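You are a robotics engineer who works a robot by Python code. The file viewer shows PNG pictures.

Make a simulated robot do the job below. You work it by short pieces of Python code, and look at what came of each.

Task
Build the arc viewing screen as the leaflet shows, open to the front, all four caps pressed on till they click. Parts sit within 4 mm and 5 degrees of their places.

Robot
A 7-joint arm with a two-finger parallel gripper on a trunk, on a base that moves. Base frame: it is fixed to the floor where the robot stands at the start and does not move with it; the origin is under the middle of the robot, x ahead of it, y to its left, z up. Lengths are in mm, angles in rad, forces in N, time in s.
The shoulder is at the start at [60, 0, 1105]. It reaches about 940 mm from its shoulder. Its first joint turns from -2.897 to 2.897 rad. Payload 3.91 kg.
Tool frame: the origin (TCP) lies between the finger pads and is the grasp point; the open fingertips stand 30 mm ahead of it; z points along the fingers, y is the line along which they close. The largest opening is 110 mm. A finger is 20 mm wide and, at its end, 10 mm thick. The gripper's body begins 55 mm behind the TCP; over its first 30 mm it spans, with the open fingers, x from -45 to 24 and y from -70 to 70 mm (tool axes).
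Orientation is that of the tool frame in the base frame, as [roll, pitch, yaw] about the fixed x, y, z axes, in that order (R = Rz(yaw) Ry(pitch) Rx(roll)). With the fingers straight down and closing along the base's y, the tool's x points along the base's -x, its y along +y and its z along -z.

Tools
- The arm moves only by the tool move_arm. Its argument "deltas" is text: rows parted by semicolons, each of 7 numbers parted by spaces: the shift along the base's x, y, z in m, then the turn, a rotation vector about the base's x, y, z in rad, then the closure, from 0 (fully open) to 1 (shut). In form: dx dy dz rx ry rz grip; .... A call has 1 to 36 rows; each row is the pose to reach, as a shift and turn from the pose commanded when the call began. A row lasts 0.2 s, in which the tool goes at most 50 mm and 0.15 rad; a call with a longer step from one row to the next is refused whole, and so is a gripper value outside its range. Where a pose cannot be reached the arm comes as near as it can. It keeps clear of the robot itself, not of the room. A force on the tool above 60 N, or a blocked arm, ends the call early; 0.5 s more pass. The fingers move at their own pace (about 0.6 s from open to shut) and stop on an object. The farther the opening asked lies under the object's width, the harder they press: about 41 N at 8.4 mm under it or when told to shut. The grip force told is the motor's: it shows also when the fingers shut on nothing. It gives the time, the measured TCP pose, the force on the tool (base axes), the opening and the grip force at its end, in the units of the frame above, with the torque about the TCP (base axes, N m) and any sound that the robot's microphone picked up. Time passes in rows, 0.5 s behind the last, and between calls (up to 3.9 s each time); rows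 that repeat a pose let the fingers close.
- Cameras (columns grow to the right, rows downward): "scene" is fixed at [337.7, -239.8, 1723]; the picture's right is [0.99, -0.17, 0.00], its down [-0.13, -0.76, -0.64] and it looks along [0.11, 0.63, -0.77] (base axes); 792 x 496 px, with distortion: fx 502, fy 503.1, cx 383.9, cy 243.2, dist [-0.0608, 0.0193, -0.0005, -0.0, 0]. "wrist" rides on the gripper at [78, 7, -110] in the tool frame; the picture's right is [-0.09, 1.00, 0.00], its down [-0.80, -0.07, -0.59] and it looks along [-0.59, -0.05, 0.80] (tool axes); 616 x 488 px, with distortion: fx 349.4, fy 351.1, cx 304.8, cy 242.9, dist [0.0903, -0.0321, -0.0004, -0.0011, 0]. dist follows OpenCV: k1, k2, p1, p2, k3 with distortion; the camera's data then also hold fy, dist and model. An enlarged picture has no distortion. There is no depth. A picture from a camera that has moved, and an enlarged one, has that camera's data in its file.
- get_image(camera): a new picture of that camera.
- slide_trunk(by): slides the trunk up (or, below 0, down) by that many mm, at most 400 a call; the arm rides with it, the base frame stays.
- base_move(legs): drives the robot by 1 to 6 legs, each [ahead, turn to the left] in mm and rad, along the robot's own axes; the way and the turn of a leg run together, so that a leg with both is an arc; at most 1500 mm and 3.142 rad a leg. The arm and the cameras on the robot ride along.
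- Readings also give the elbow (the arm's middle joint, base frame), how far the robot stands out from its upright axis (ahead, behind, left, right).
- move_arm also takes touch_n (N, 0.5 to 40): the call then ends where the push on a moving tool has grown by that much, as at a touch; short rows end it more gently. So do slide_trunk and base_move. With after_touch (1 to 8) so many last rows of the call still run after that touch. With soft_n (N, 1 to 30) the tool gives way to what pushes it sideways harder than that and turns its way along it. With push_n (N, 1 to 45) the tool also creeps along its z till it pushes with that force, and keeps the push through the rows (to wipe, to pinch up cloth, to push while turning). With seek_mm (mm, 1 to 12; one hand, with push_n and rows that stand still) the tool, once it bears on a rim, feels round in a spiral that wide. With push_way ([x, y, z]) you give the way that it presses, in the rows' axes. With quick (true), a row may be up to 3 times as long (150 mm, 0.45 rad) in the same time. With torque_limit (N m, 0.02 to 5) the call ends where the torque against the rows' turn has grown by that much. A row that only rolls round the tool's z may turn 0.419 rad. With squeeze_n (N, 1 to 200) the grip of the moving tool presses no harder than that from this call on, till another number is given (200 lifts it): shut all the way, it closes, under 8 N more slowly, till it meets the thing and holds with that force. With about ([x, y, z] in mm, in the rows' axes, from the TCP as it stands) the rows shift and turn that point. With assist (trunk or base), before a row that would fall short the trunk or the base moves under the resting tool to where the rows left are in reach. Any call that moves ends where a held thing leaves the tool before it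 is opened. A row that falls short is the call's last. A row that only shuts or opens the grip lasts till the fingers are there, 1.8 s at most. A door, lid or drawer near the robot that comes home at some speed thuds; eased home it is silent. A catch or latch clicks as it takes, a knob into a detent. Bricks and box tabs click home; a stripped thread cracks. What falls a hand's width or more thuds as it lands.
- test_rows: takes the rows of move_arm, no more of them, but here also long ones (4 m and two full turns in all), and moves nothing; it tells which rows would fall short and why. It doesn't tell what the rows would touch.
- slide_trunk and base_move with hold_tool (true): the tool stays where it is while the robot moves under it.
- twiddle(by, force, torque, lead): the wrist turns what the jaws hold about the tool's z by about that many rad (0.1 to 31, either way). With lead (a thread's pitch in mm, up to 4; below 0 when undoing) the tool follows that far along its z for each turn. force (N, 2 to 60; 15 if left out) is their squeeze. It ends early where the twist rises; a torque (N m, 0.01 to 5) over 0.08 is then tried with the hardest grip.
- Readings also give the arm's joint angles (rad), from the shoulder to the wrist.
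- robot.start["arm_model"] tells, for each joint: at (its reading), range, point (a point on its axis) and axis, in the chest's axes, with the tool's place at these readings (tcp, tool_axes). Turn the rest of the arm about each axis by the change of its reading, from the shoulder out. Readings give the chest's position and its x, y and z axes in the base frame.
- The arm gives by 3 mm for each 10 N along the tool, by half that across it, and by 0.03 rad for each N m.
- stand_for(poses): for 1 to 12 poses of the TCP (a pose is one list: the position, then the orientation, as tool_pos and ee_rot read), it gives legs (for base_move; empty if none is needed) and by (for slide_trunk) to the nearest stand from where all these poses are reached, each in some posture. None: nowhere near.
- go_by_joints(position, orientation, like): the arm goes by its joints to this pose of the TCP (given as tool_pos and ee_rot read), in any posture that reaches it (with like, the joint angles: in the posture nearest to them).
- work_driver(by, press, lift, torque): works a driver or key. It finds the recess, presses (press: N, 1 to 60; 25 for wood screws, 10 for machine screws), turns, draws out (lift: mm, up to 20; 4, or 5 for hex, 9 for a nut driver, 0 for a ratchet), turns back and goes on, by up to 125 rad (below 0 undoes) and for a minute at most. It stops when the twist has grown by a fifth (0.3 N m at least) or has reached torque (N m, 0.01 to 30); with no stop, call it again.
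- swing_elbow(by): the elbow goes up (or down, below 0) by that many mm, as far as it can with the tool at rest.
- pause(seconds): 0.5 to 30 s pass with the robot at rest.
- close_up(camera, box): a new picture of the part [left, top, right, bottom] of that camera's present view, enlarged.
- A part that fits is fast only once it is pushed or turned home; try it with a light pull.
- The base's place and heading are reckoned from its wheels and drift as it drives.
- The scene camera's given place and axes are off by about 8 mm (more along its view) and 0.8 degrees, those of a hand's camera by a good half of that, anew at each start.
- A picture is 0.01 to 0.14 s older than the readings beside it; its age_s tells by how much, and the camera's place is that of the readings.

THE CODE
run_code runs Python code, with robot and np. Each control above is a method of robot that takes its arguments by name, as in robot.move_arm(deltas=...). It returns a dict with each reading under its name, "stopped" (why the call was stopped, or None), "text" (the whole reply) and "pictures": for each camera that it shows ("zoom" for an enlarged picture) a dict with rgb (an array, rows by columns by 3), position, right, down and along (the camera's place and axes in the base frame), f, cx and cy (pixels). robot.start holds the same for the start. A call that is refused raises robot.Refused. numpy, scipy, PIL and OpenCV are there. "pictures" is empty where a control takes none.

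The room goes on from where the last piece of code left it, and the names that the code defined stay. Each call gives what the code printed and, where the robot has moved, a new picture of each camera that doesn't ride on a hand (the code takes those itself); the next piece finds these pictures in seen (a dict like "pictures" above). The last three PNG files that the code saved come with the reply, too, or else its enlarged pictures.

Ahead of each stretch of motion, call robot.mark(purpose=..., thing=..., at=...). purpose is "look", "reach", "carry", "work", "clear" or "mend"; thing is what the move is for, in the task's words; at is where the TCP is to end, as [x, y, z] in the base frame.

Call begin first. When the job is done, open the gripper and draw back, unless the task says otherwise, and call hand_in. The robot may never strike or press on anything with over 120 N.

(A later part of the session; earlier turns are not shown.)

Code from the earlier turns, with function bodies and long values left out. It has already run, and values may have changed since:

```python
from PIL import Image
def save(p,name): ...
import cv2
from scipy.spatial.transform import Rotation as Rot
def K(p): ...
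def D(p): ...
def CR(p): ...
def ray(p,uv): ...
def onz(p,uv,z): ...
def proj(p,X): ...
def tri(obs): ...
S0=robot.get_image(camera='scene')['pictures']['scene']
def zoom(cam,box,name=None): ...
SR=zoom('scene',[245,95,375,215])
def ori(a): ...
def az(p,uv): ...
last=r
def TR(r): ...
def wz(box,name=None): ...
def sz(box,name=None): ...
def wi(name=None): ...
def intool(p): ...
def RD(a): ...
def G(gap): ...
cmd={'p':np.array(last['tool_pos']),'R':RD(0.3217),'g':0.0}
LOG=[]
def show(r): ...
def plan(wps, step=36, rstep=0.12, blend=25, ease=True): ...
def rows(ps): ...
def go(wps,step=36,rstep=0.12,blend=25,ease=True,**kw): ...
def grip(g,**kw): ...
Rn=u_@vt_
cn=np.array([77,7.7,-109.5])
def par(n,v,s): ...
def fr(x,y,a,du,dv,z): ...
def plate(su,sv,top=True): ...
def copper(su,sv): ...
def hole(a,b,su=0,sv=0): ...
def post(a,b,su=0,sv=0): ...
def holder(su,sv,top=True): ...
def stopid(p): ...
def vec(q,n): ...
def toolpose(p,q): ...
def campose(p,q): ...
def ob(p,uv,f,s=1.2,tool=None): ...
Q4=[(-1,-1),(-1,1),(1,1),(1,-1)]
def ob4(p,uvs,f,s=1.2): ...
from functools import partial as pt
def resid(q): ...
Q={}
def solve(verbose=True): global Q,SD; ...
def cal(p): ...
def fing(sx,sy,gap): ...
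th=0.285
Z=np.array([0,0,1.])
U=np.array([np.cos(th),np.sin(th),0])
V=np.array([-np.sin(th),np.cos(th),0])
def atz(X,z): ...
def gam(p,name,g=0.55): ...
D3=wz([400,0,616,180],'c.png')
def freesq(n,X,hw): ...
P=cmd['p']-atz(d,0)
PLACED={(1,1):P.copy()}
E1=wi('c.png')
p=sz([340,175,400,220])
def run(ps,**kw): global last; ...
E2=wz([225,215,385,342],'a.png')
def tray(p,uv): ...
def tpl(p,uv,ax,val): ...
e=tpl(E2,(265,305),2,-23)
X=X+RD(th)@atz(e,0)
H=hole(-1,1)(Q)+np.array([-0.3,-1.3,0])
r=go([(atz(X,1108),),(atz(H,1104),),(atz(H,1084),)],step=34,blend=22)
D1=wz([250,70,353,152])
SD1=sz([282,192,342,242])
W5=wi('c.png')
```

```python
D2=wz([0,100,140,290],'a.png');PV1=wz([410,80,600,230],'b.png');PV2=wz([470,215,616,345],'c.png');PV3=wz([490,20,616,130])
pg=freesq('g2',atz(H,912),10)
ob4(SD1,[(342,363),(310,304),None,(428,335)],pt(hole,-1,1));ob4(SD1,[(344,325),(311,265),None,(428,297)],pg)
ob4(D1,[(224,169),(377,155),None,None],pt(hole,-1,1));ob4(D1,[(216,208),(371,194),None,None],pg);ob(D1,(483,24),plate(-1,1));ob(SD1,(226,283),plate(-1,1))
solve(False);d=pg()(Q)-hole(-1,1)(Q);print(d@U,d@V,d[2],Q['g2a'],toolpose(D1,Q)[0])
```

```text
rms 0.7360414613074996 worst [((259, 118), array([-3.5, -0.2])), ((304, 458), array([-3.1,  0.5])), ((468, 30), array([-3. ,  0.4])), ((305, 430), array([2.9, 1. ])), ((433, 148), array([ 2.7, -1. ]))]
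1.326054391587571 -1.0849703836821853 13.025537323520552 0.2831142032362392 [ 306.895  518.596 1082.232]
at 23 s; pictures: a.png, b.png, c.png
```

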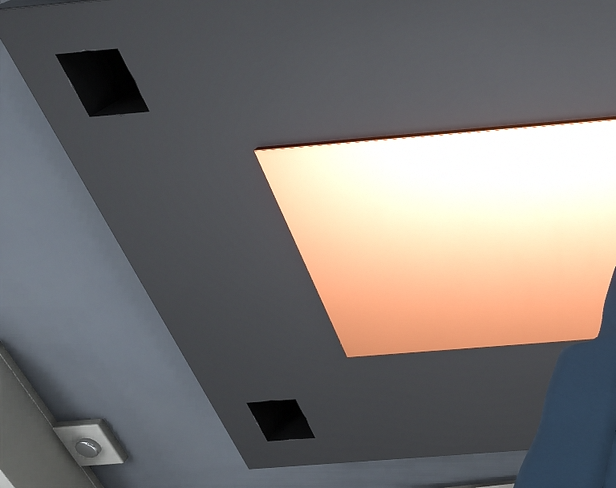

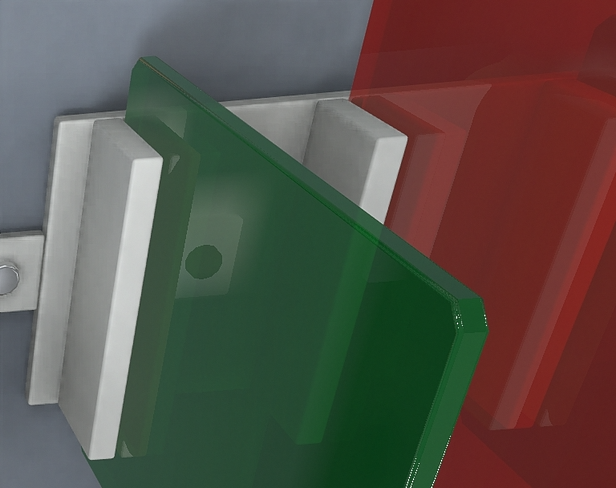

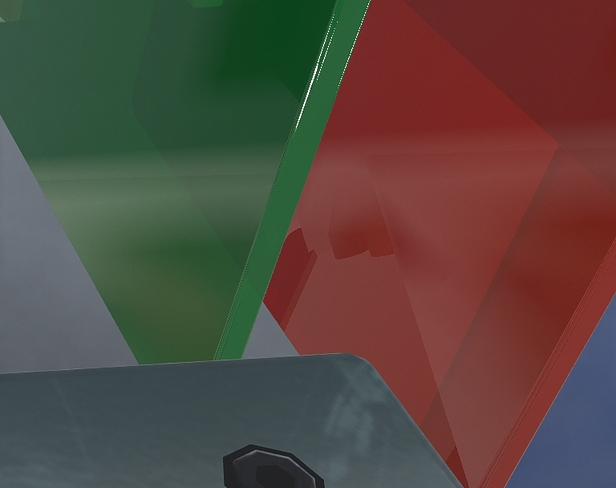

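```python
ob4(D2,[(55,54),(118,49),(150,111),(89,117)],pt(hole,-1,-1));ob4(D2,[(246,402),(296,399),(315,438),(266,441)],pt(hole,1,-1));ob(D2,(247,468),plate(1,-1))
P=cmd['p']-atz(d,0)
r=go([(atz(P,1077),),(atz(P,1038),)],step=5,blend=2,touch_n=8)
def seatcheck(k,name='a.png'):
    c=proj(cal(S0),hole(*k)(Q))[0];p=sz([c[0]-30,c[1]-25,c[0]+30,c[1]+20]);im=(255*(p['rgb']/255.)**.55).astype(np.uint8).copy()
    for su,sv in Q4:
        q=proj(cal(p),hole(*k)(Q)+14.8*(su*U+sv*V))[0];cv2.circle(im,(int(q[0]),int(q[1])),3,(255,0,0),1)
    Image.fromarray(im).save(name)
seatcheck((-1,1))
```

```text
t 25.4 pos [302.7, 518.8, 1043.8] rot [3.14, 0.008, -2.86] F [1.9, -0.3, 0.7] T [0.05, -0.17, 0.0] gap 30.0 gf 40.9 stopped: stopped in row 11: the force on the tool changed by as much as was asked; the commanded pose now lies on the row's line, as far along as the tool got
  | joints allow a turn about the tool's z of: [2.967, -4.887]
  | stopped in row 11: the force on the tool changed by as much as was asked; the commanded pose now lies on the row's line, as far along as the tool got
  cmd [ 303.064  518.391 1043.8  ] rot err deg [ 0.216 -0.415 -0.195]
at 25 s; pictures: scene, a.png
```

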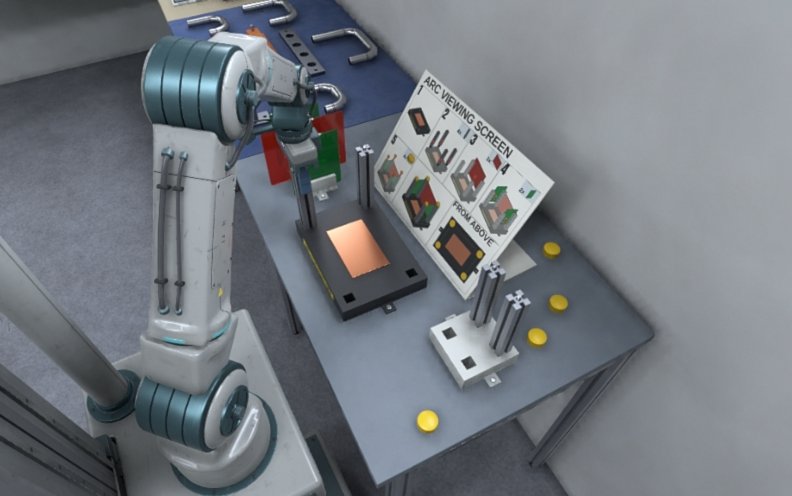

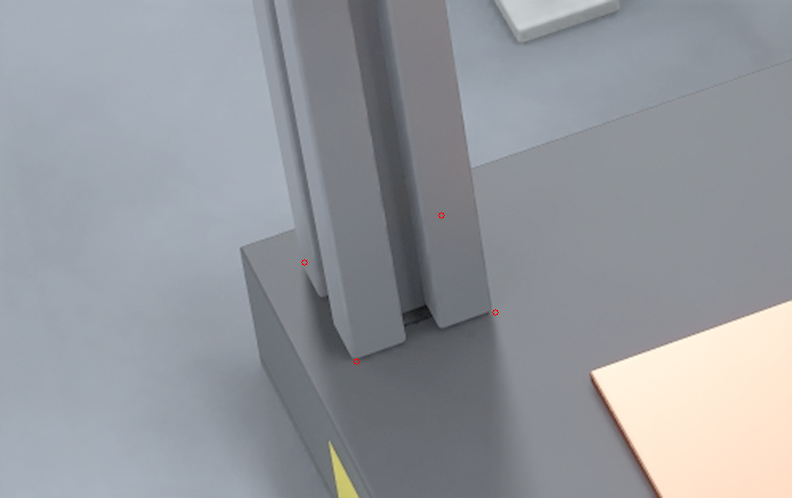

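```python
PLACED[(-1,1)]=P.copy()
def uvz(X): return np.array([X@U,X@V,X[2]])
def W(u,v,z): return u*U+v*V+z*Z
Sc=cal(S0);zt=Q['zt']
BL=onz(Sc,(369,177),zt);BR=onz(Sc,(465,299),zt);print('leaf bottom',uvz(BL),uvz(BR))
for z in (1100,1110,1120,1130):
    a=onz(Sc,(427,69),z);b=onz(Sc,(555,182),z);print(z,uvz(a),uvz(b))
for n,uv in dict(A=(428,420),B=(537.5,336),C=(558.5,301),D=(551.5,248)).items(): print(n,uvz(onz(Sc,uv,zt+15)))
print('stand',uvz(onz(Sc,(536,265),zt)),'corner',uvz(onz(Sc,(654,334),zt)),uvz(onz(Sc,(378,483),zt)),'wall',[uvz(onz(Sc,q,0)) for q in [(520,420),(570,495)]])
for k in Q4: print(k,uvz(hole(*k)(Q)),uvz(post(*k)(Q)))
print(uvz(np.array(last['chest position'])))
```

```text
leaf bottom [640.913 529.508 860.822] [661.068 107.722 860.822]
1100 [ 811.729  567.072 1100.   ] [ 833.889  129.739 1100.   ]
1110 [ 802.679  552.63  1110.   ] [ 824.484  122.3   1110.   ]
1120 [ 793.629  538.188 1120.   ] [ 815.078  114.861 1120.   ]
1130 [ 784.579  523.746 1130.   ] [ 805.673  107.421 1130.   ]
A [463.217 -84.004 875.822]
B [734.322 -35.304 875.822]
C [823.214  10.808 875.822]
D [899.623 129.474 875.822]
stand [849.276 114.16  860.822] corner [ 956.641 -132.414  860.822] [ 342.875 -134.752  860.822] wall [array([975.923,  29.874,   0.   ]), array([ 974.624, -246.588,    0.   ])]
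(-1, -1) [439.381 192.487 896.733] [ 576.048  -30.877 1066.169]
(-1, 1) [438.77  412.459 896.733] [ 575.966   37.057 1066.169]
(1, 1) [578.684 412.848 896.733] [ 643.9     37.139 1066.169]
(1, -1) [579.295 192.875 896.733] [ 643.982  -30.795 1066.169]
[  87.501    4.166 1105.4  ]
at 25 s; pictures: none, as the robot has not moved
```

```python
robot.mark(purpose='clear',thing='post',at=list(atz(P,1120)))
grip(G(46))
X=atz(post(1,1)(Q),1043)+np.array([0,-1.2,0])
robot.mark(purpose='reach',thing='post',at=list(X))
r=go([(atz(P,1128),),(atz(X,1128),),(X,)],step=38,blend=25)
E2=wz([225,215,385,342],'a.png');W6=wi('b.png')
```

```text
t 25.9 pos [302.4, 518.5, 1041.0] rot [-3.137, -0.004, -2.858] F [-0.5, 0.7, 0.1] T [0.01, 0.02, 0.01] gap 45.9 gf 0.1 stopped: None
  | mean force: [0.22, 0.46, -0.02]
  | joints allow a turn about the tool's z of: [2.967, -4.887]
  cmd [ 303.064  518.391 1043.8  ] rot err deg [-0.317  0.146 -0.08 ]
t 29.8 pos [609.1, 214.5, 1042.1] rot [-3.139, -0.006, -2.858] F [0.0, 0.3, -0.4] T [0.0, -0.01, 0.02] gap 45.9 gf 0.0 stopped: None
  | joints allow a turn about the tool's z of: [3.84, -4.014]
  cmd [ 607.484  215.478 1043.   ] rot err deg [-0.239  0.288 -0.08 ]
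at 30 s; pictures: scene, a.png, b.png
```

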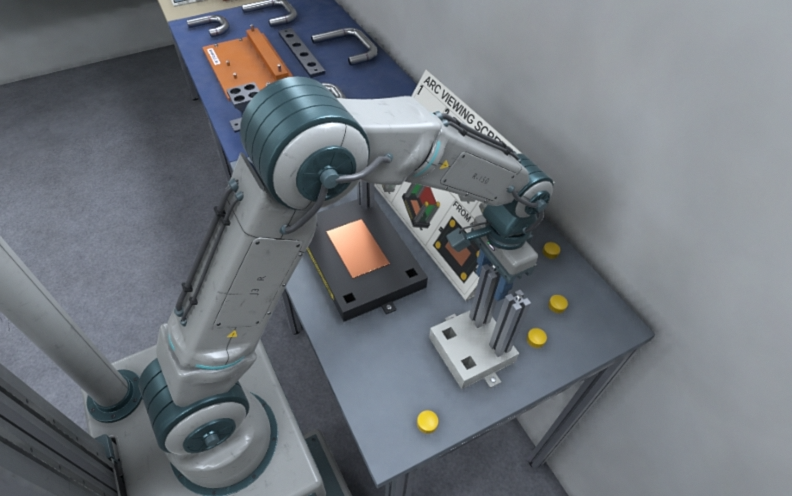

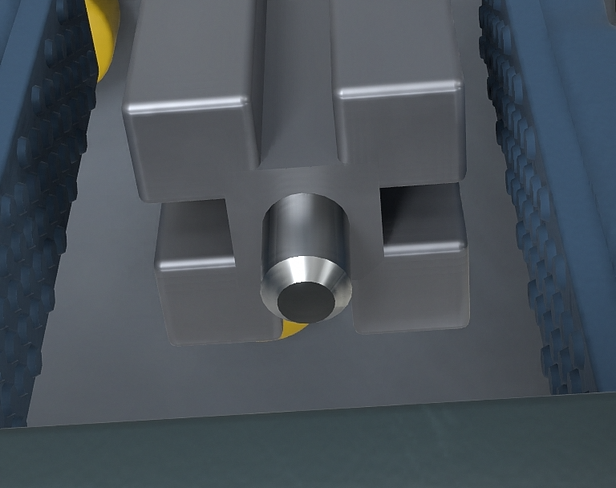

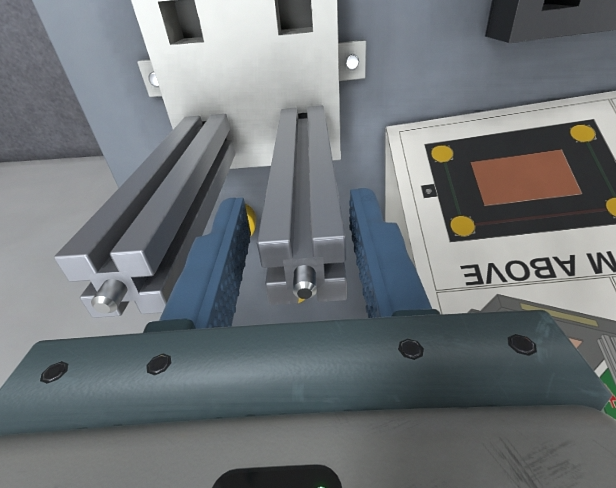

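```python
e=tpl(E2,(305,302),2,-23);print(e)
X=X+0.8*RD(th)@atz(e,0)
r=run([(X,RD(th),G(40)),(X,RD(th),1.0)])
assert 28<r['finger_gap']<31
H=hole(1,-1)(Q)+np.array([-0.8,-1.0,0])
robot.mark(purpose='carry',thing='post',at=list(atz(H,1044)))
r=go([(atz(X,1108),),(atz(H,1104),),(atz(H,1084),)],step=30,blend=22)
D1=wz([250,70,353,152]);gam(D1,'a.png')
c=proj(cal(S0),H)[0]
SD1=sz([c[0]-30,c[1]-32,c[0]+30,c[1]+18]);gam(SD1,'b.png');W7=wi('c.png')
```

```text
[  0.056   2.577 -23.   ]
t 30.5 pos [607.2, 216.3, 1043.0] rot [-3.137, -0.006, -2.858] F [-0.8, -0.2, -0.6] T [0.01, 0.02, 0.03] gap 29.6 gf 40.7 stopped: None
  | joints allow a turn about the tool's z of: [3.84, -4.014]
  cmd [ 606.861  217.444 1043.   ] rot err deg [-0.349  0.256 -0.08 ]
t 33.0 pos [499.8, 346.7, 1086.8] rot [-3.139, -0.006, -2.858] F [0.9, 0.3, -1.9] T [0.0, -0.01, 0.01] gap 29.6 gf 41.1 stopped: None
  | joints allow a turn about the tool's z of: [2.793, -4.363]
  cmd [ 500.899  346.968 1084.   ] rot err deg [-0.239  0.288 -0.08 ]
at 33 s; pictures: scene, a.png, b.png, c.png
```

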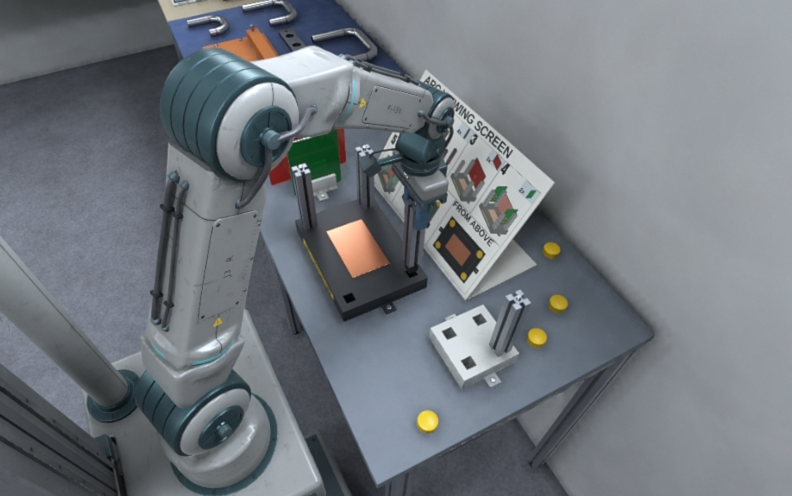

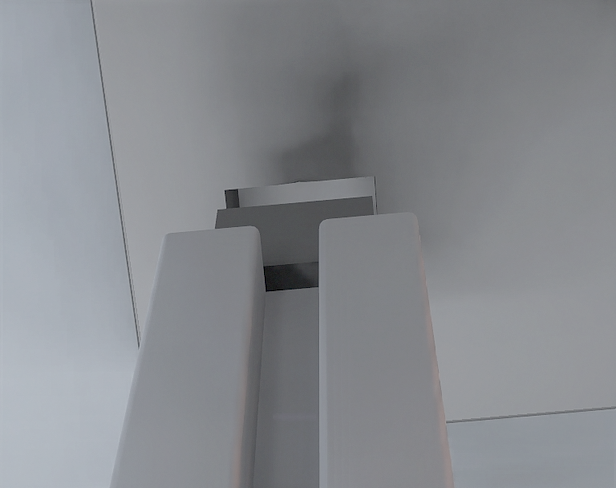

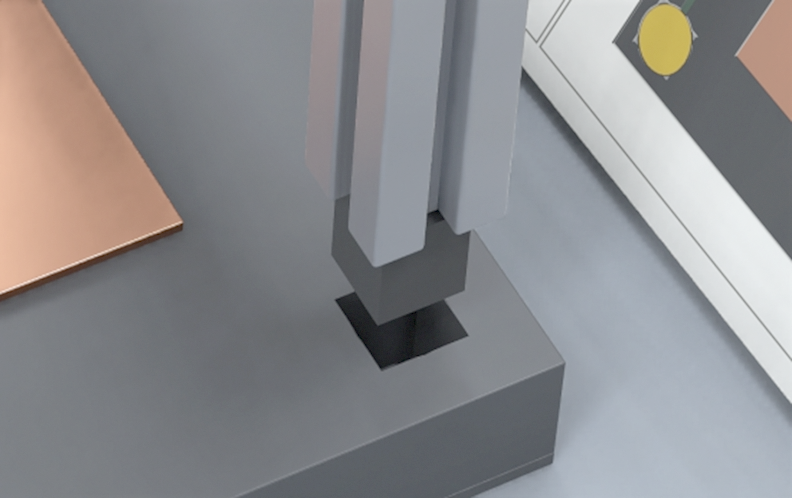

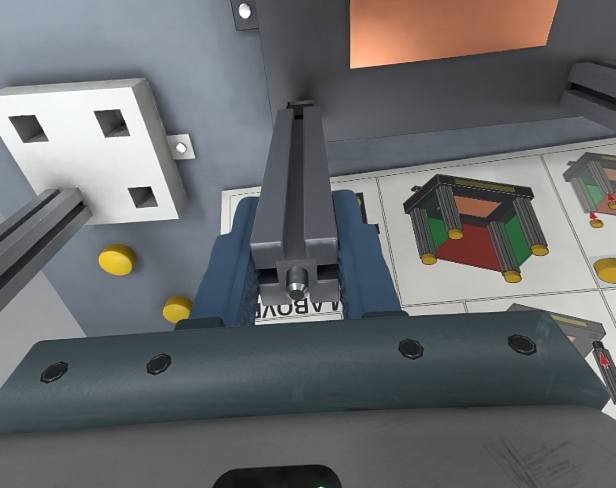

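```python
pg=freesq('g3',atz(H,912),10)
ob4(SD1,[(382,370),(334,301),None,(468,336)],pt(hole,1,-1));ob4(SD1,[(378,325),(331,256),None,(465,291)],pg)
ob4(D1,[(224,190),(374,176),None,None],pt(hole,1,-1));ob4(D1,[(218,210),(373,195),None,None],pg)
solve(False);d=pg()(Q)-hole(1,-1)(Q);print(d@U,d@V,d[2],Q['g3a'],toolpose(D1,Q)[0])
SL=sz([270,130,390,215],'a.png')
```

```text
rms 0.7229658515534582 worst [((259, 118), array([-3.5, -0.2])), ((304, 458), array([-3.1,  0.6])), ((468, 30), array([-3. ,  0.4])), ((305, 430), array([2.9, 1.1])), ((433, 148), array([ 2.7, -1. ]))]
-1.8107312622422773 -0.13966024708069374 16.238923573947886 0.2921909852741205 [ 499.935  346.936 1087.027]
at 33 s; pictures: a.png
```

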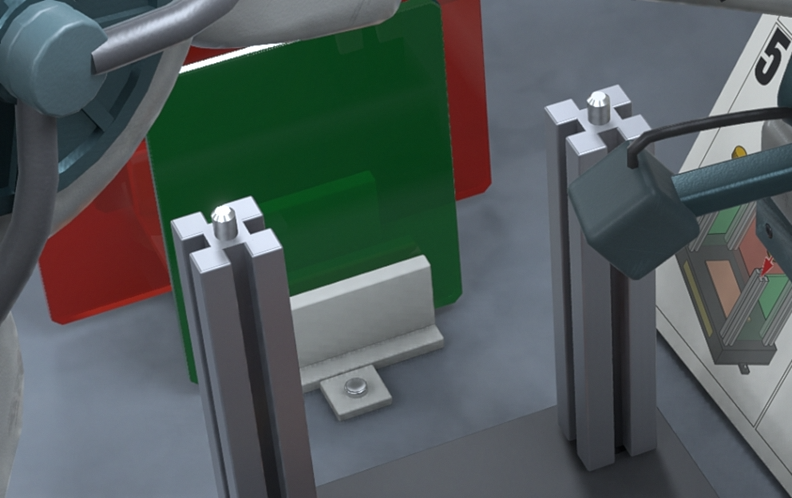

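```python
P=cmd['p']-0.7*atz(d,0)
r=go([(atz(P,1077),),(atz(P,1037),)],step=5,blend=2,touch_n=8)
seatcheck((1,-1))
```

```text
t 35.8 pos [501.4, 347.8, 1041.7] rot [-3.139, -0.004, -2.858] F [-0.1, -0.6, -0.4] T [-0.03, 0.03, -0.02] gap 29.6 gf 41.3 stopped: stopped in row 11: the force on the tool changed by as much as was asked; the commanded pose now lies on the row's line, as far along as the tool got
  | joints allow a turn about the tool's z of: [3.491, -4.363]
  | stopped in row 11: the force on the tool changed by as much as was asked; the commanded pose now lies on the row's line, as far along as the tool got
  cmd [ 502.088  347.418 1041.7  ] rot err deg [-0.207  0.178 -0.08 ]
at 36 s; pictures: scene, a.png
```

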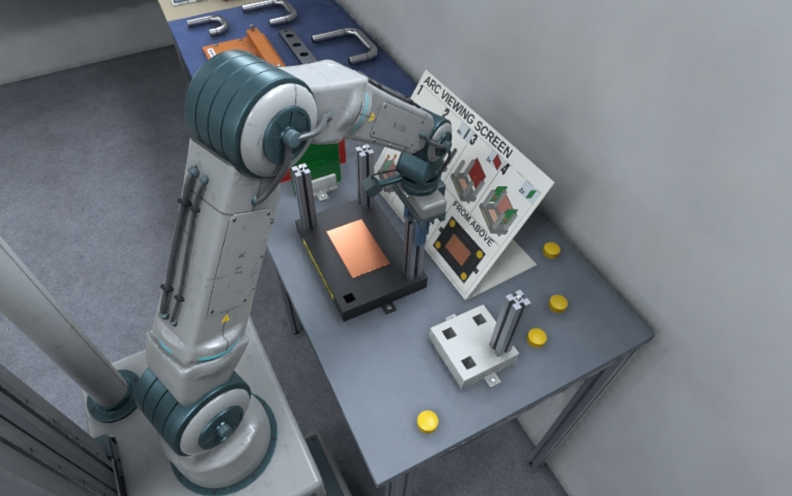

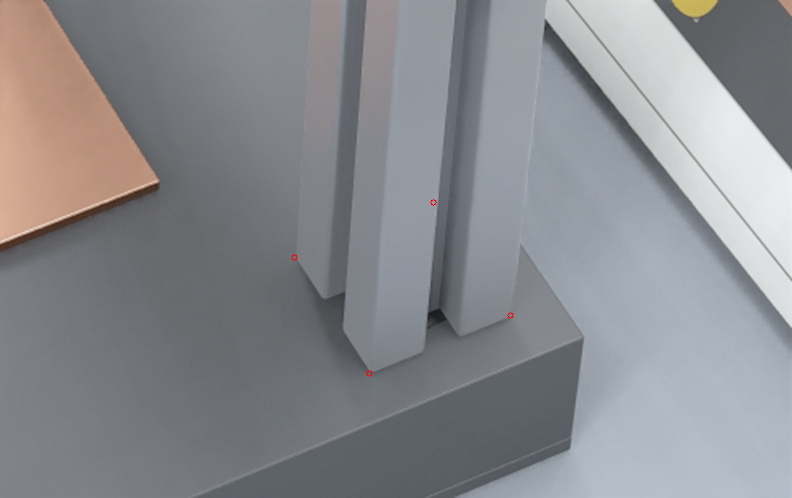

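```python
PLACED[(1,-1)]=P.copy()
robot.mark(purpose='clear',thing='post',at=list(atz(P,1120)))
grip(G(46))
X=atz(post(1,-1)(Q),1043)+np.array([0,-0.3,0])
robot.mark(purpose='reach',thing='post',at=list(X))
r=go([(atz(P,1128),),(atz(X,1128),),(X,)],step=36,blend=25)
E2=wz([225,215,385,342],'a.png');W8=wi('b.png')
SR2=sz([250,95,380,215],'c.png')
```

```text
t 36.1 pos [501.4, 347.9, 1041.5] rot [-3.139, -0.004, -2.858] F [-0.6, 0.1, -0.5] T [-0.02, 0.01, 0.0] gap 45.9 gf 0.0 stopped: None
  | mean force: [-0.21, 0.26, -0.04]
  | joints allow a turn about the tool's z of: [3.491, -4.363]
  cmd [ 502.088  347.418 1041.7  ] rot err deg [-0.207  0.178 -0.08 ]
t 39.1 pos [626.8, 148.4, 1043.7] rot [-3.139, -0.006, -2.858] F [0.0, -0.2, -0.8] T [0.0, 0.02, 0.02] gap 45.9 gf 0.0 stopped: None
  | joints allow a turn about the tool's z of: [4.014, -3.84]
  cmd [ 626.442  151.051 1043.   ] rot err deg [-0.239  0.288 -0.08 ]
at 39 s; pictures: scene, a.png, b.png, c.png
```

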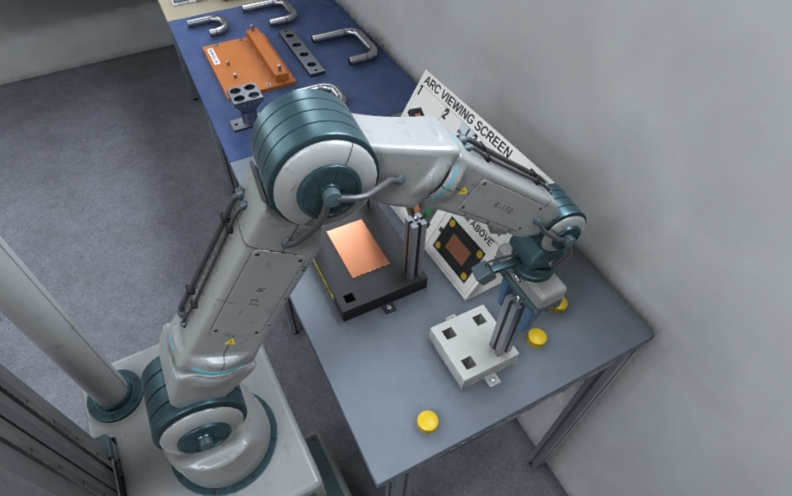

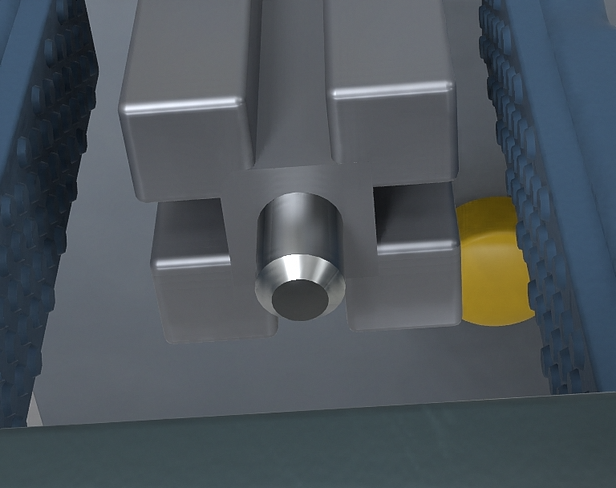

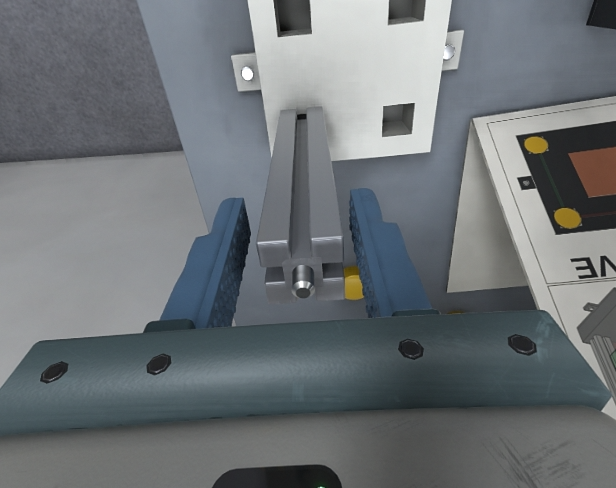

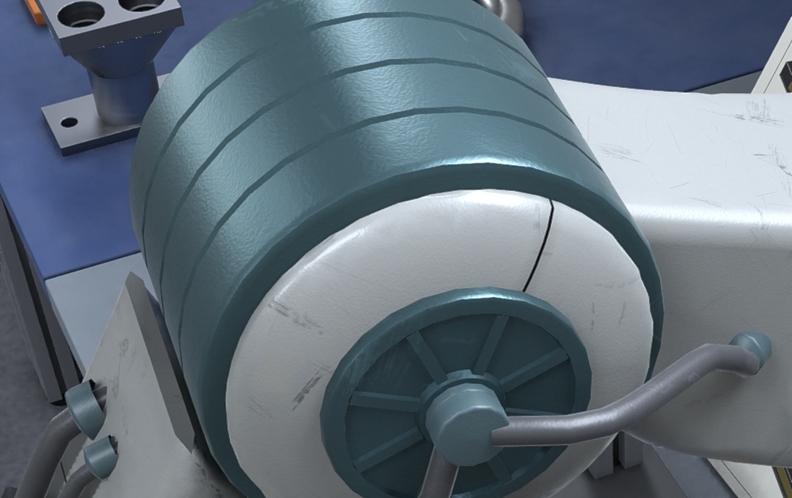

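```python
e=tpl(E2,(300,299),2,-23);print(e)
X=X+0.7*RD(th)@atz(e,0)
r=run([(X,RD(th),G(40)),(X,RD(th),1.0)])
assert 28<r['finger_gap']<31
H=hole(-1,-1)(Q)+np.array([0,-0.7,0])
robot.mark(purpose='carry',thing='post',at=list(atz(H,1044)))
r=go([(atz(X,1108),),(atz(H,1104),),(atz(H,1083),)],step=33,blend=22)
D1=wz([250,70,353,152]);gam(D1,'a.png')
c=proj(cal(S0),H)[0]
SD1=sz([c[0]-30,c[1]-32,c[0]+30,c[1]+18]);gam(SD1,'b.png');W9=wi('c.png')
```

```text
[  0.424   2.183 -23.   ]
t 39.8 pos [625.9, 150.5, 1042.9] rot [-3.139, -0.004, -2.858] F [0.5, -0.2, 0.4] T [0.01, -0.04, -0.01] gap 29.7 gf 40.7 stopped: None
  | joints allow a turn about the tool's z of: [4.014, -3.84]
  cmd [ 625.728  152.434 1043.   ] rot err deg [-0.207  0.178 -0.08 ]
t 42.9 pos [366.5, 305.8, 1082.6] rot [-3.139, -0.006, -2.858] F [-0.5, 0.1, -1.4] T [-0.03, -0.02, 0.0] gap 29.7 gf 41.0 stopped: None
  | joints allow a turn about the tool's z of: [2.443, -3.491]
  cmd [ 367.449  307.318 1083.   ] rot err deg [-0.239  0.288 -0.08 ]
at 43 s; pictures: scene, a.png, b.png, c.png
```

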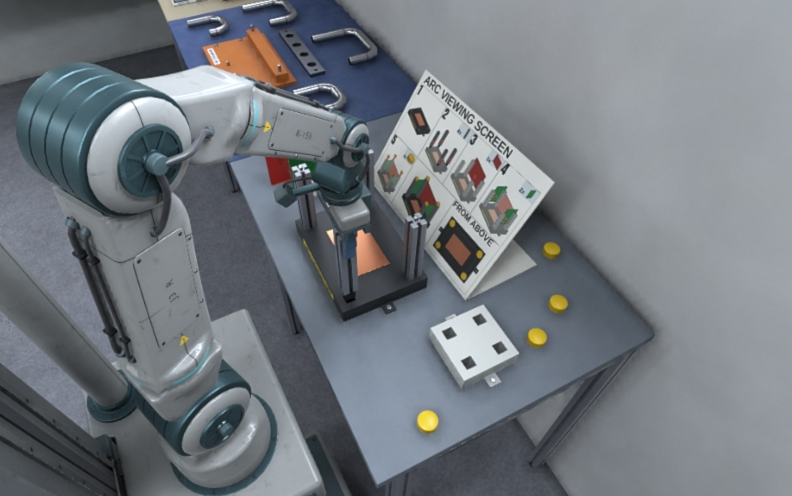

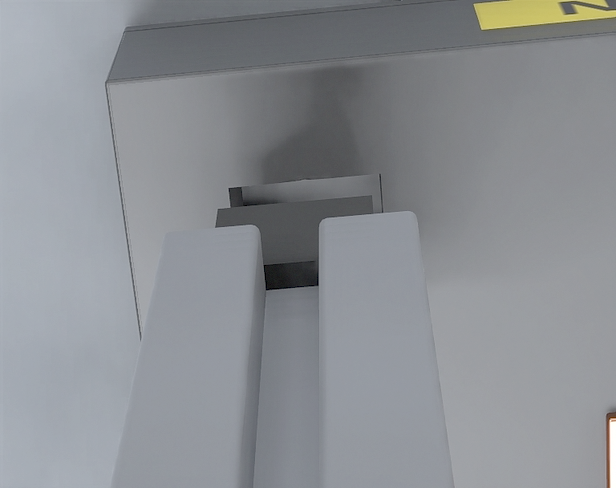

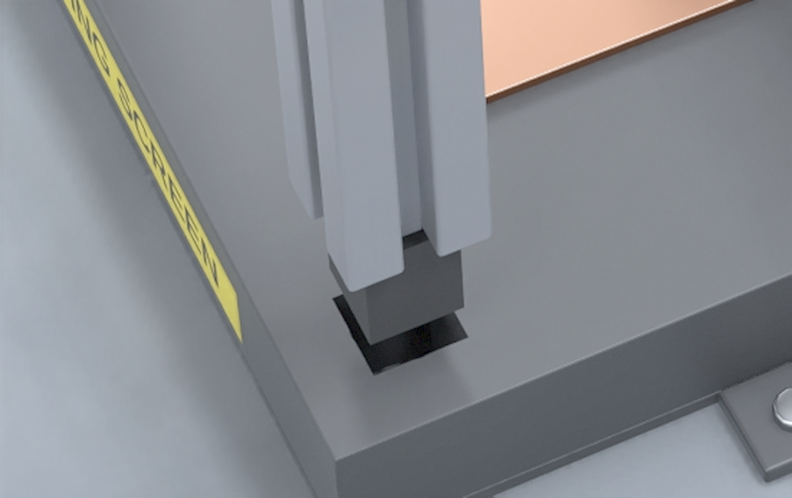

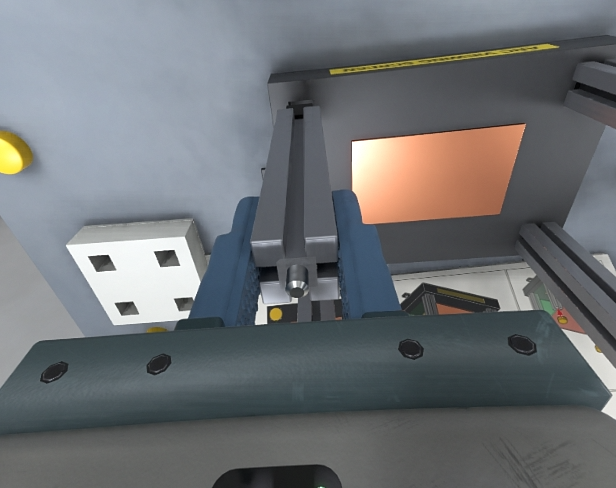

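```python
pg=freesq('g4',atz(H,912),10)
ob4(SD1,[(373,374),(332,298),None,(468,337)],pt(hole,-1,-1));ob4(SD1,[(370,344),(329,269),None,(464,307)],pg)
ob4(D1,[(228,188),(380,174),None,None],pt(hole,-1,-1));ob4(D1,[(218,209),(372,195),None,None],pg);ob(D1,(106,82),plate(-1,-1))
solve(False);d=pg()(Q)-hole(-1,-1)(Q);print(d@U,d@V,d[2],Q['g4a'],toolpose(D1,Q)[0])
assert np.linalg.norm(d[:2])<3
P=cmd['p']-0.75*atz(d,0)
r=go([(atz(P,1077),),(atz(P,1037),)],step=5,blend=2,touch_n=8)
seatcheck((-1,-1))
```

```text
rms 0.7070580919266908 worst [((259, 118), array([-3.5, -0.2])), ((304, 458), array([-3.2,  0.5])), ((468, 30), array([-3. ,  0.4])), ((305, 430), array([2.8, 1. ])), ((433, 148), array([ 2.7, -1. ]))]
-0.7050721730773255 -1.0791655061945928 12.267789220237773 0.28876655497041864 [ 367.134  306.669 1083.237]
t 45.7 pos [367.3, 309.4, 1042.5] rot [-3.139, -0.006, -2.858] F [-0.3, -0.7, 0.4] T [0.0, 0.03, -0.03] gap 29.7 gf 41.0 stopped: stopped in row 11: the force on the tool changed by as much as was asked; the commanded pose now lies on the row's line, as far along as the tool got
  | joints allow a turn about the tool's z of: [2.443, -3.665]
  | stopped in row 11: the force on the tool changed by as much as was asked; the commanded pose now lies on the row's line, as far along as the tool got
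  cmd [ 367.729  308.243 1042.5  ] rot err deg [-0.239  0.288 -0.08 ]
at 46 s; pictures: scene, a.png
```

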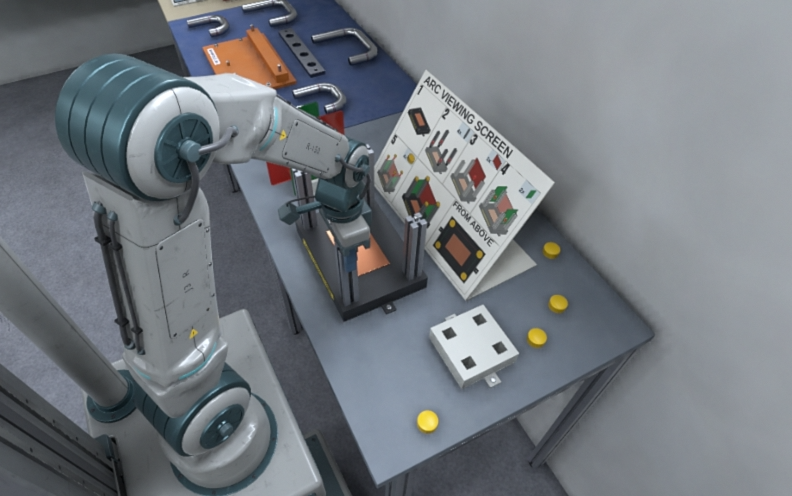

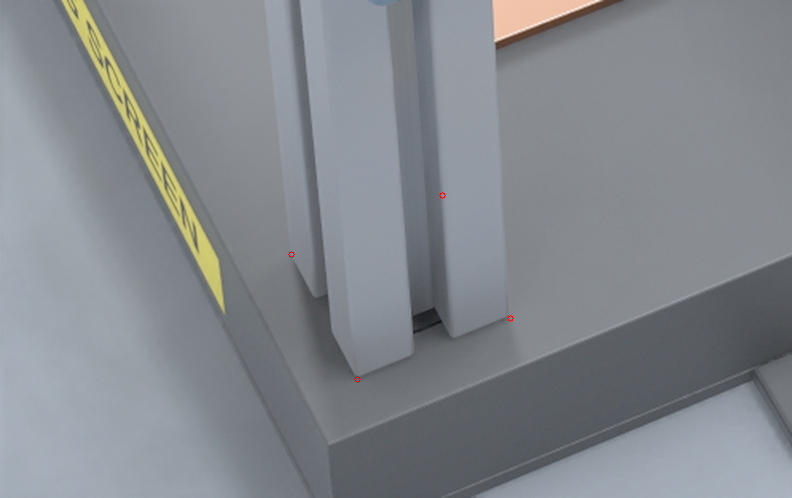

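```python
PLACED[(-1,-1)]=P.copy()
cSR,cPV1,cD3,cW5,cPV3=cal(SR),cal(PV1),cal(D3),cal(W5),cal(PV3)
for a,p,b in [((298,212),cPV1,(453,303)),((303,205),cPV1,(456,334)),((333,414),cPV1,(141,57)),((512,149),cD3,(447,364)),((526,355),cD3,(175,195)),((191,168),cW5,(616,41)),((236,372),cW5,(541,33))]:
    X_,e=tri([(cSR,a),(p,b)]);print(uvz(X_),e)
def onv(p,uv,v):
    o,d=ray(p,uv);return o+d*(v-o@V)/(d@V)
def onu(p,uv,u):
    o,d=ray(p,uv);return o+d*(u-o@U)/(d@U)
save(PV3,'a.png')
Image.fromarray(SR['rgb'][10:260,180:560]).resize((1520,1000),Image.BICUBIC).save('b.png')
Image.fromarray(SR['rgb'][240:450,210:570]).resize((1440,840),Image.BICUBIC).save('c.png')
print([tpl(E2,q,2,-12.5) for q in [(252,167),(336,161),(220,197),(230,264),(374,186),(378,254)]])
```

```text
[ 445.844  537.773 1023.337] [0.03, 0.03]
[ 448.948  536.836 1027.636] [0.07, 0.07]
[445.81 539.19 873.36] [0.22, 0.22]
[ 568.122  537.283 1024.015] [0.6, 0.6]
[569.395 540.786 869.083] [0.46, 0.46]
[ 379.456  480.325 1111.362] [6.42, 6.42]
[406.243 597.879 873.702] [0.54, 0.54]
[array([  7.111,  -1.622, -12.5  ]), array([  7.152,   6.011, -12.5  ]), array([  3.857,  -4.929, -12.5  ]), array([ -4.484,  -4.966, -12.5  ]), array([  3.952,   9.28 , -12.5  ]), array([ -4.416,   9.221, -12.5  ])]
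at 46 s; pictures: a.png, b.png, c.png
```

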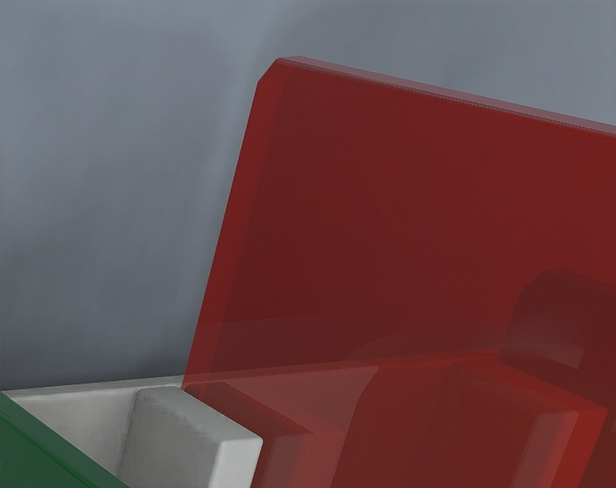

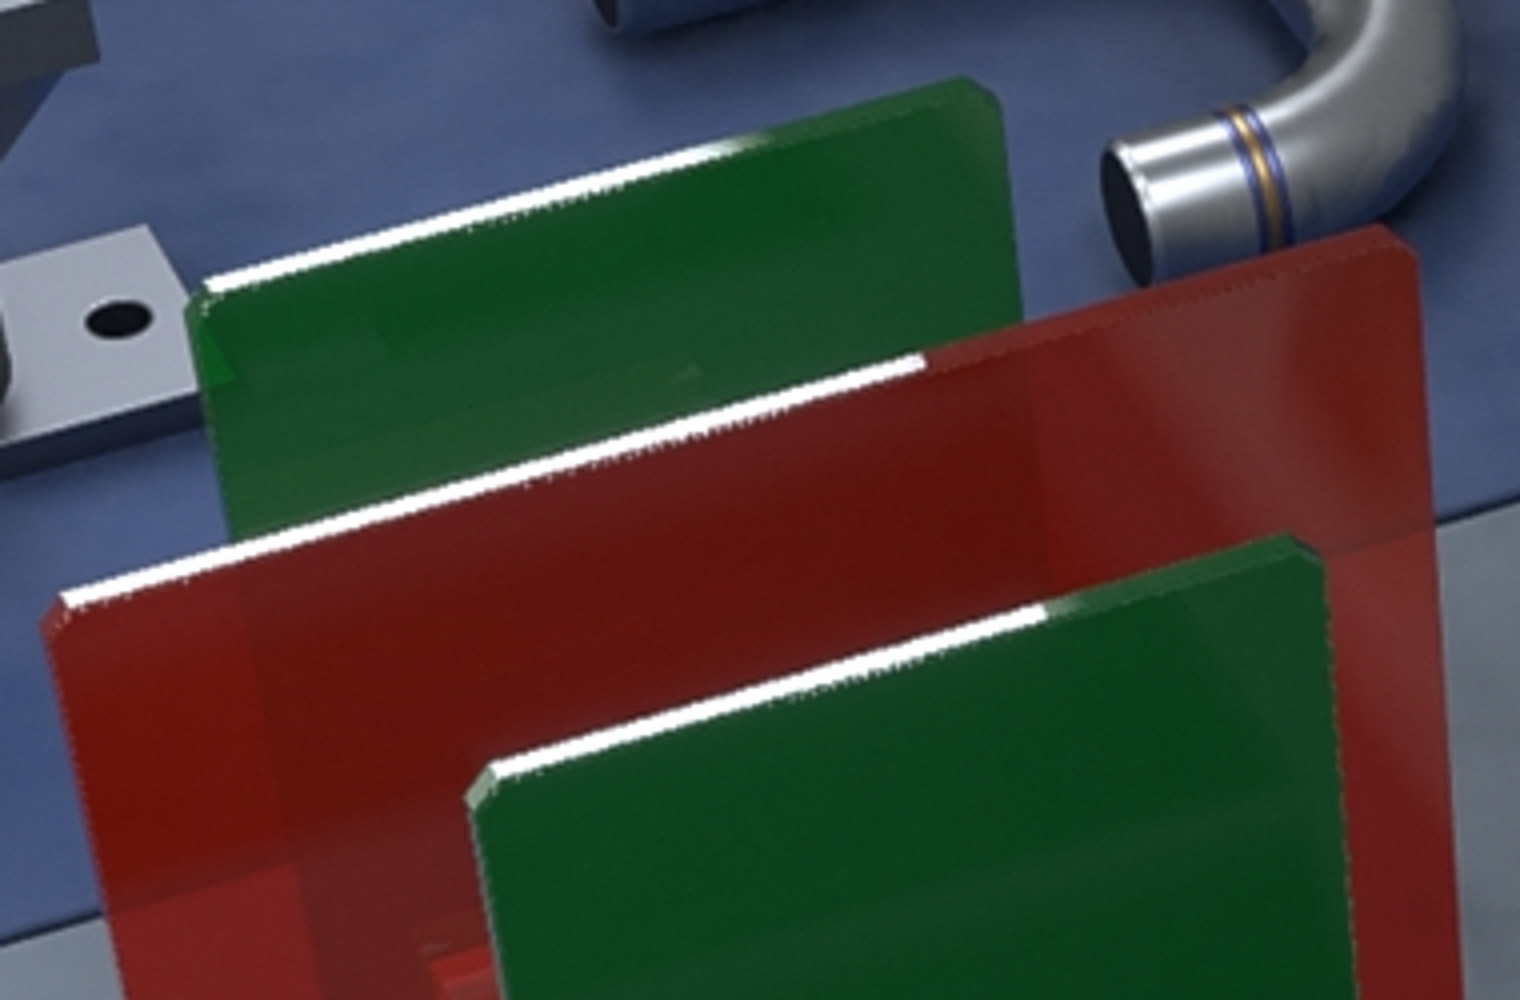

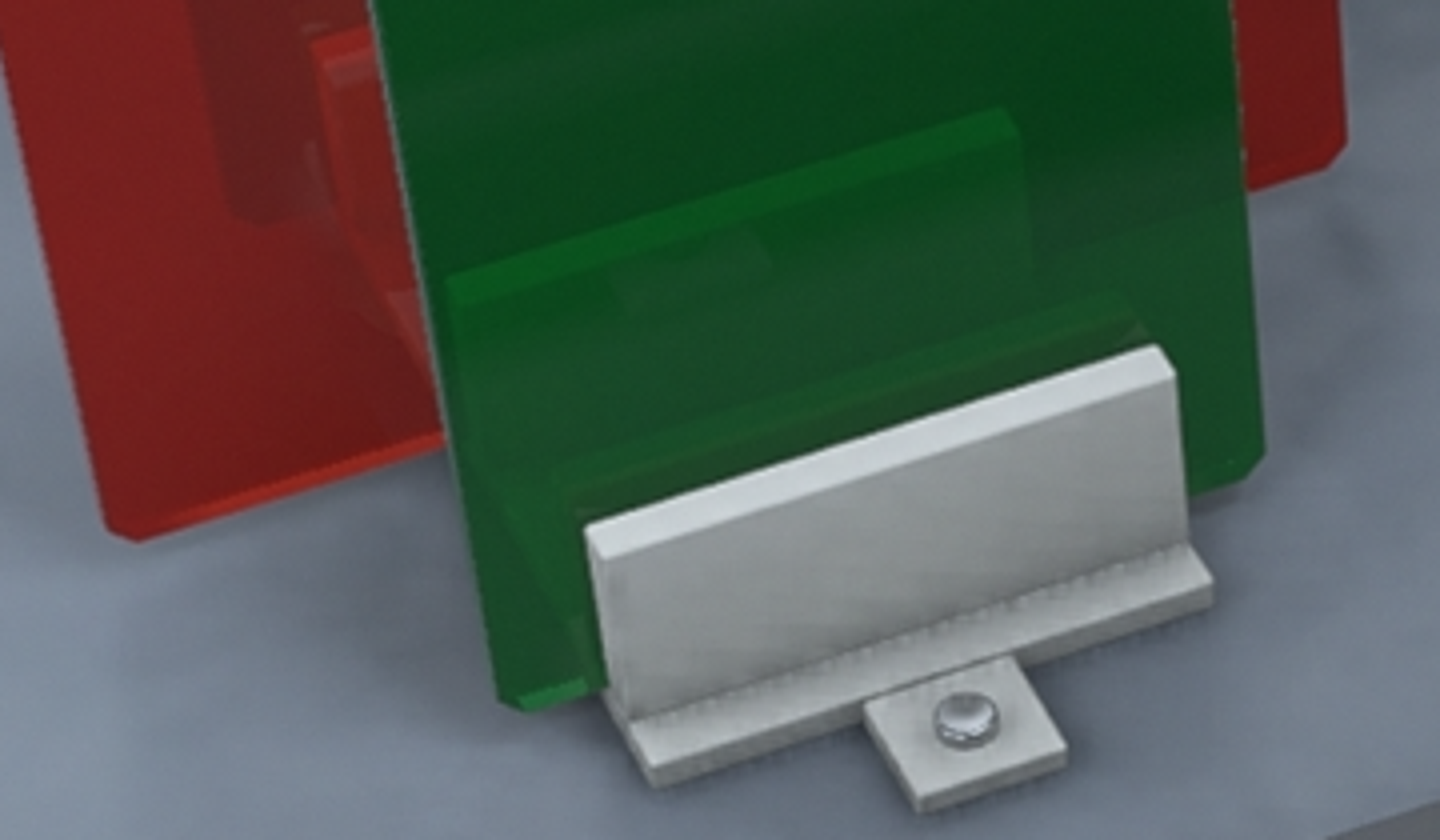

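```python
for n,a,b in [('g1',(495,771),(1290,543)),('red',(66,601),(1382,233)),('g2',(208,286),(966,84))]:
    A_=onz(cSR,(180+a[0]/4-.4,10+a[1]/4-.4),1027);B_=onz(cSR,(180+b[0]/4-.4,10+b[1]/4-.4),1027);print(n,uvz(A_),uvz(B_),uvz((A_+B_)/2))
print(uvz(onz(cPV1,(456,334),1027)),uvz(onz(cPV1,(489,331),1027)))
print('rack top',uvz(tri([(cSR,(360.5,380)),(cPV1,(133,160))])[0]))
def test(wps):
    ps=[];R=cmd['R']
    for w in wps:
        R=R if len(w)<2 or w[1] is None else w[1];ps.append((np.array(w[0]),R,cmd['g']))
    print(robot.test_rows(deltas=rows(ps))['text'])
for s in (1,-1):
    test([(atz(P,1130),),(W(507,600,1130),),(W(507,600,1015),),(W(507,600,1235),),(W(579,303,1235),RD(th+s*np.pi/2)),(W(579,303,1045),)])
test([(atz(P,1130),),(W(507,660,1130),),(W(507,660,1015),),(W(507,660,1070),),(W(507,560,1235),),(W(509,412,1235),)])
```

```text
g1 [ 449.972  539.574 1027.   ] [ 563.792  539.085 1027.   ] [ 506.882  539.329 1027.   ]
red [ 409.861  599.198 1027.   ] [ 603.263  599.373 1027.   ] [ 506.562  599.286 1027.   ]
g2 [ 449.395  659.437 1027.   ] [ 563.365  659.01  1027.   ] [ 506.38   659.223 1027.   ]
[ 449.377  537.341 1027.   ] [ 449.287  542.302 1027.   ]
rack top [463.192 530.885 900.497]
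would fall short: row 4, 5 (row 4: the arm is stretched; short by 101.0 mm and 0.0 rad; another posture of the arm reaches the last pose; with assist the robot looks for a place from which the rows are in reach)
would fall short: row 4, 5 (row 4: the arm is stretched; short by 101.0 mm and 0.0 rad; another posture of the arm reaches the last pose; with assist the robot looks for a place from which the rows are in reach)
would fall short: row 2, 3, 4, 5 (row 2: the arm is stretched; short by 52.0 mm and 0.0 rad; another posture of the arm reaches the last pose; with assist the robot looks for a place from which the rows are in reach)
at 46 s; pictures: scene
```

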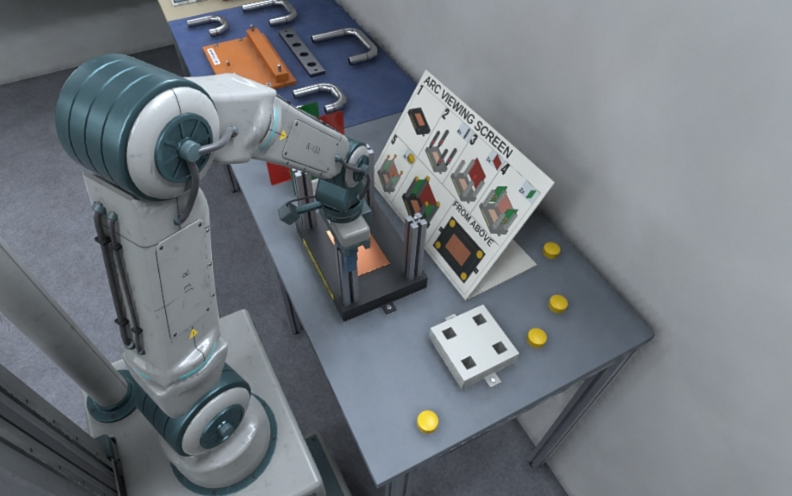

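```python
robot.mark(purpose='clear',thing='post',at=list(atz(P,1102)))
grip(G(46))
z0=last['chest position'][2]
r=robot.slide_trunk(by=58);last=r;show(r);print(r['chest position'],r['trunk travel left (down, up)'])
cmd['p'][2]+=r['chest position'][2]-z0
th2=0.2875
Rv=Rot.from_rotvec(np.radians([0.12,-0.12,0])).as_matrix()   # mean tilt seen in the readings, taken out
X=W(506.8,599.4,1015)
test([(atz(P,1135),),(atz(X,1110),Rv@RD(th2)),(X,),(atz(X,1065),),(W(470,596,1200),),(W(480,520,1238),),(W(579,303,1238),Rv@RD(th2+np.pi/2)),(W(579,303,1045),)])
```

```text
t 46.2 pos [367.2, 309.5, 1042.3] rot [-3.139, -0.006, -2.858] F [-0.2, -0.1, 0.0] T [0.0, 0.01, -0.01] gap 45.8 gf 0.1 stopped: None
  | mean force: [-0.18, -0.11, 0.07]
  | joints allow a turn about the tool's z of: [2.443, -3.665]
  cmd [ 367.729  308.243 1042.5  ] rot err deg [-0.239  0.288 -0.08 ]
t 47.5 pos [367.9, 307.2, 1100.2] rot [-3.139, -0.006, -2.858] F [-0.2, 0.0, -0.4] T [0.01, 0.02, 0.0] gap 45.8 gf 0.2 stopped: None
[83.0, 28.2, 1163.2] [-608.0, 2.0]
every row is in reach
at 48 s; pictures: scene
```

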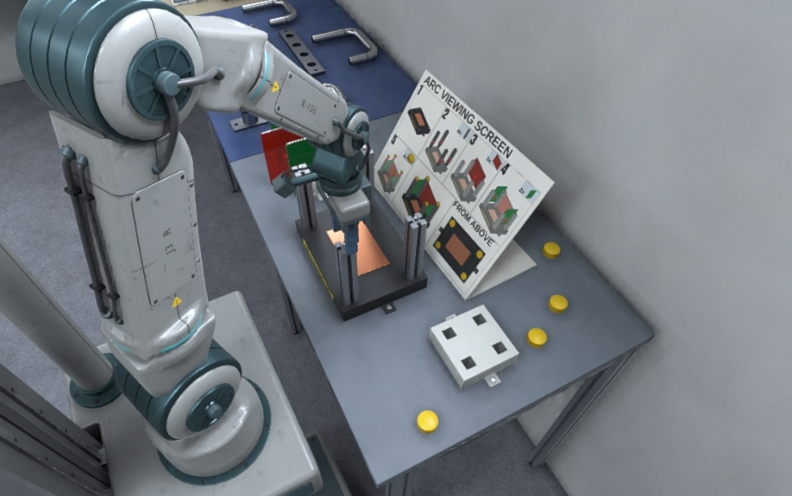

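```python
robot.mark(purpose='reach',thing='red panel',at=list(X))
r=go([(atz(P,1128),),(atz(X,1118),Rv@RD(th2),G(26)),(X,)],step=36,blend=28)
print(r['joint angles'])
W10=wi('a.png');E2=wz([225,170,385,330],'b.png');SR3=sz([250,80,380,200],'c.png')
```

```text
t 51.5 pos [318.9, 717.9, 1014.6] rot [3.141, -0.003, -2.853] F [0.1, 0.9, -0.8] T [-0.02, -0.01, -0.02] gap 26.5 gf 0.1 stopped: None
  | joints allow a turn about the tool's z of: [2.094, -4.363]
  cmd [ 317.831  717.712 1015.   ] rot err deg [-0.136  0.294  0.063]
[-0.911, 1.089, 0.197, 0.848, -0.183, 1.22, 1.103]
at 51 s; pictures: scene, a.png, b.png, c.png
```

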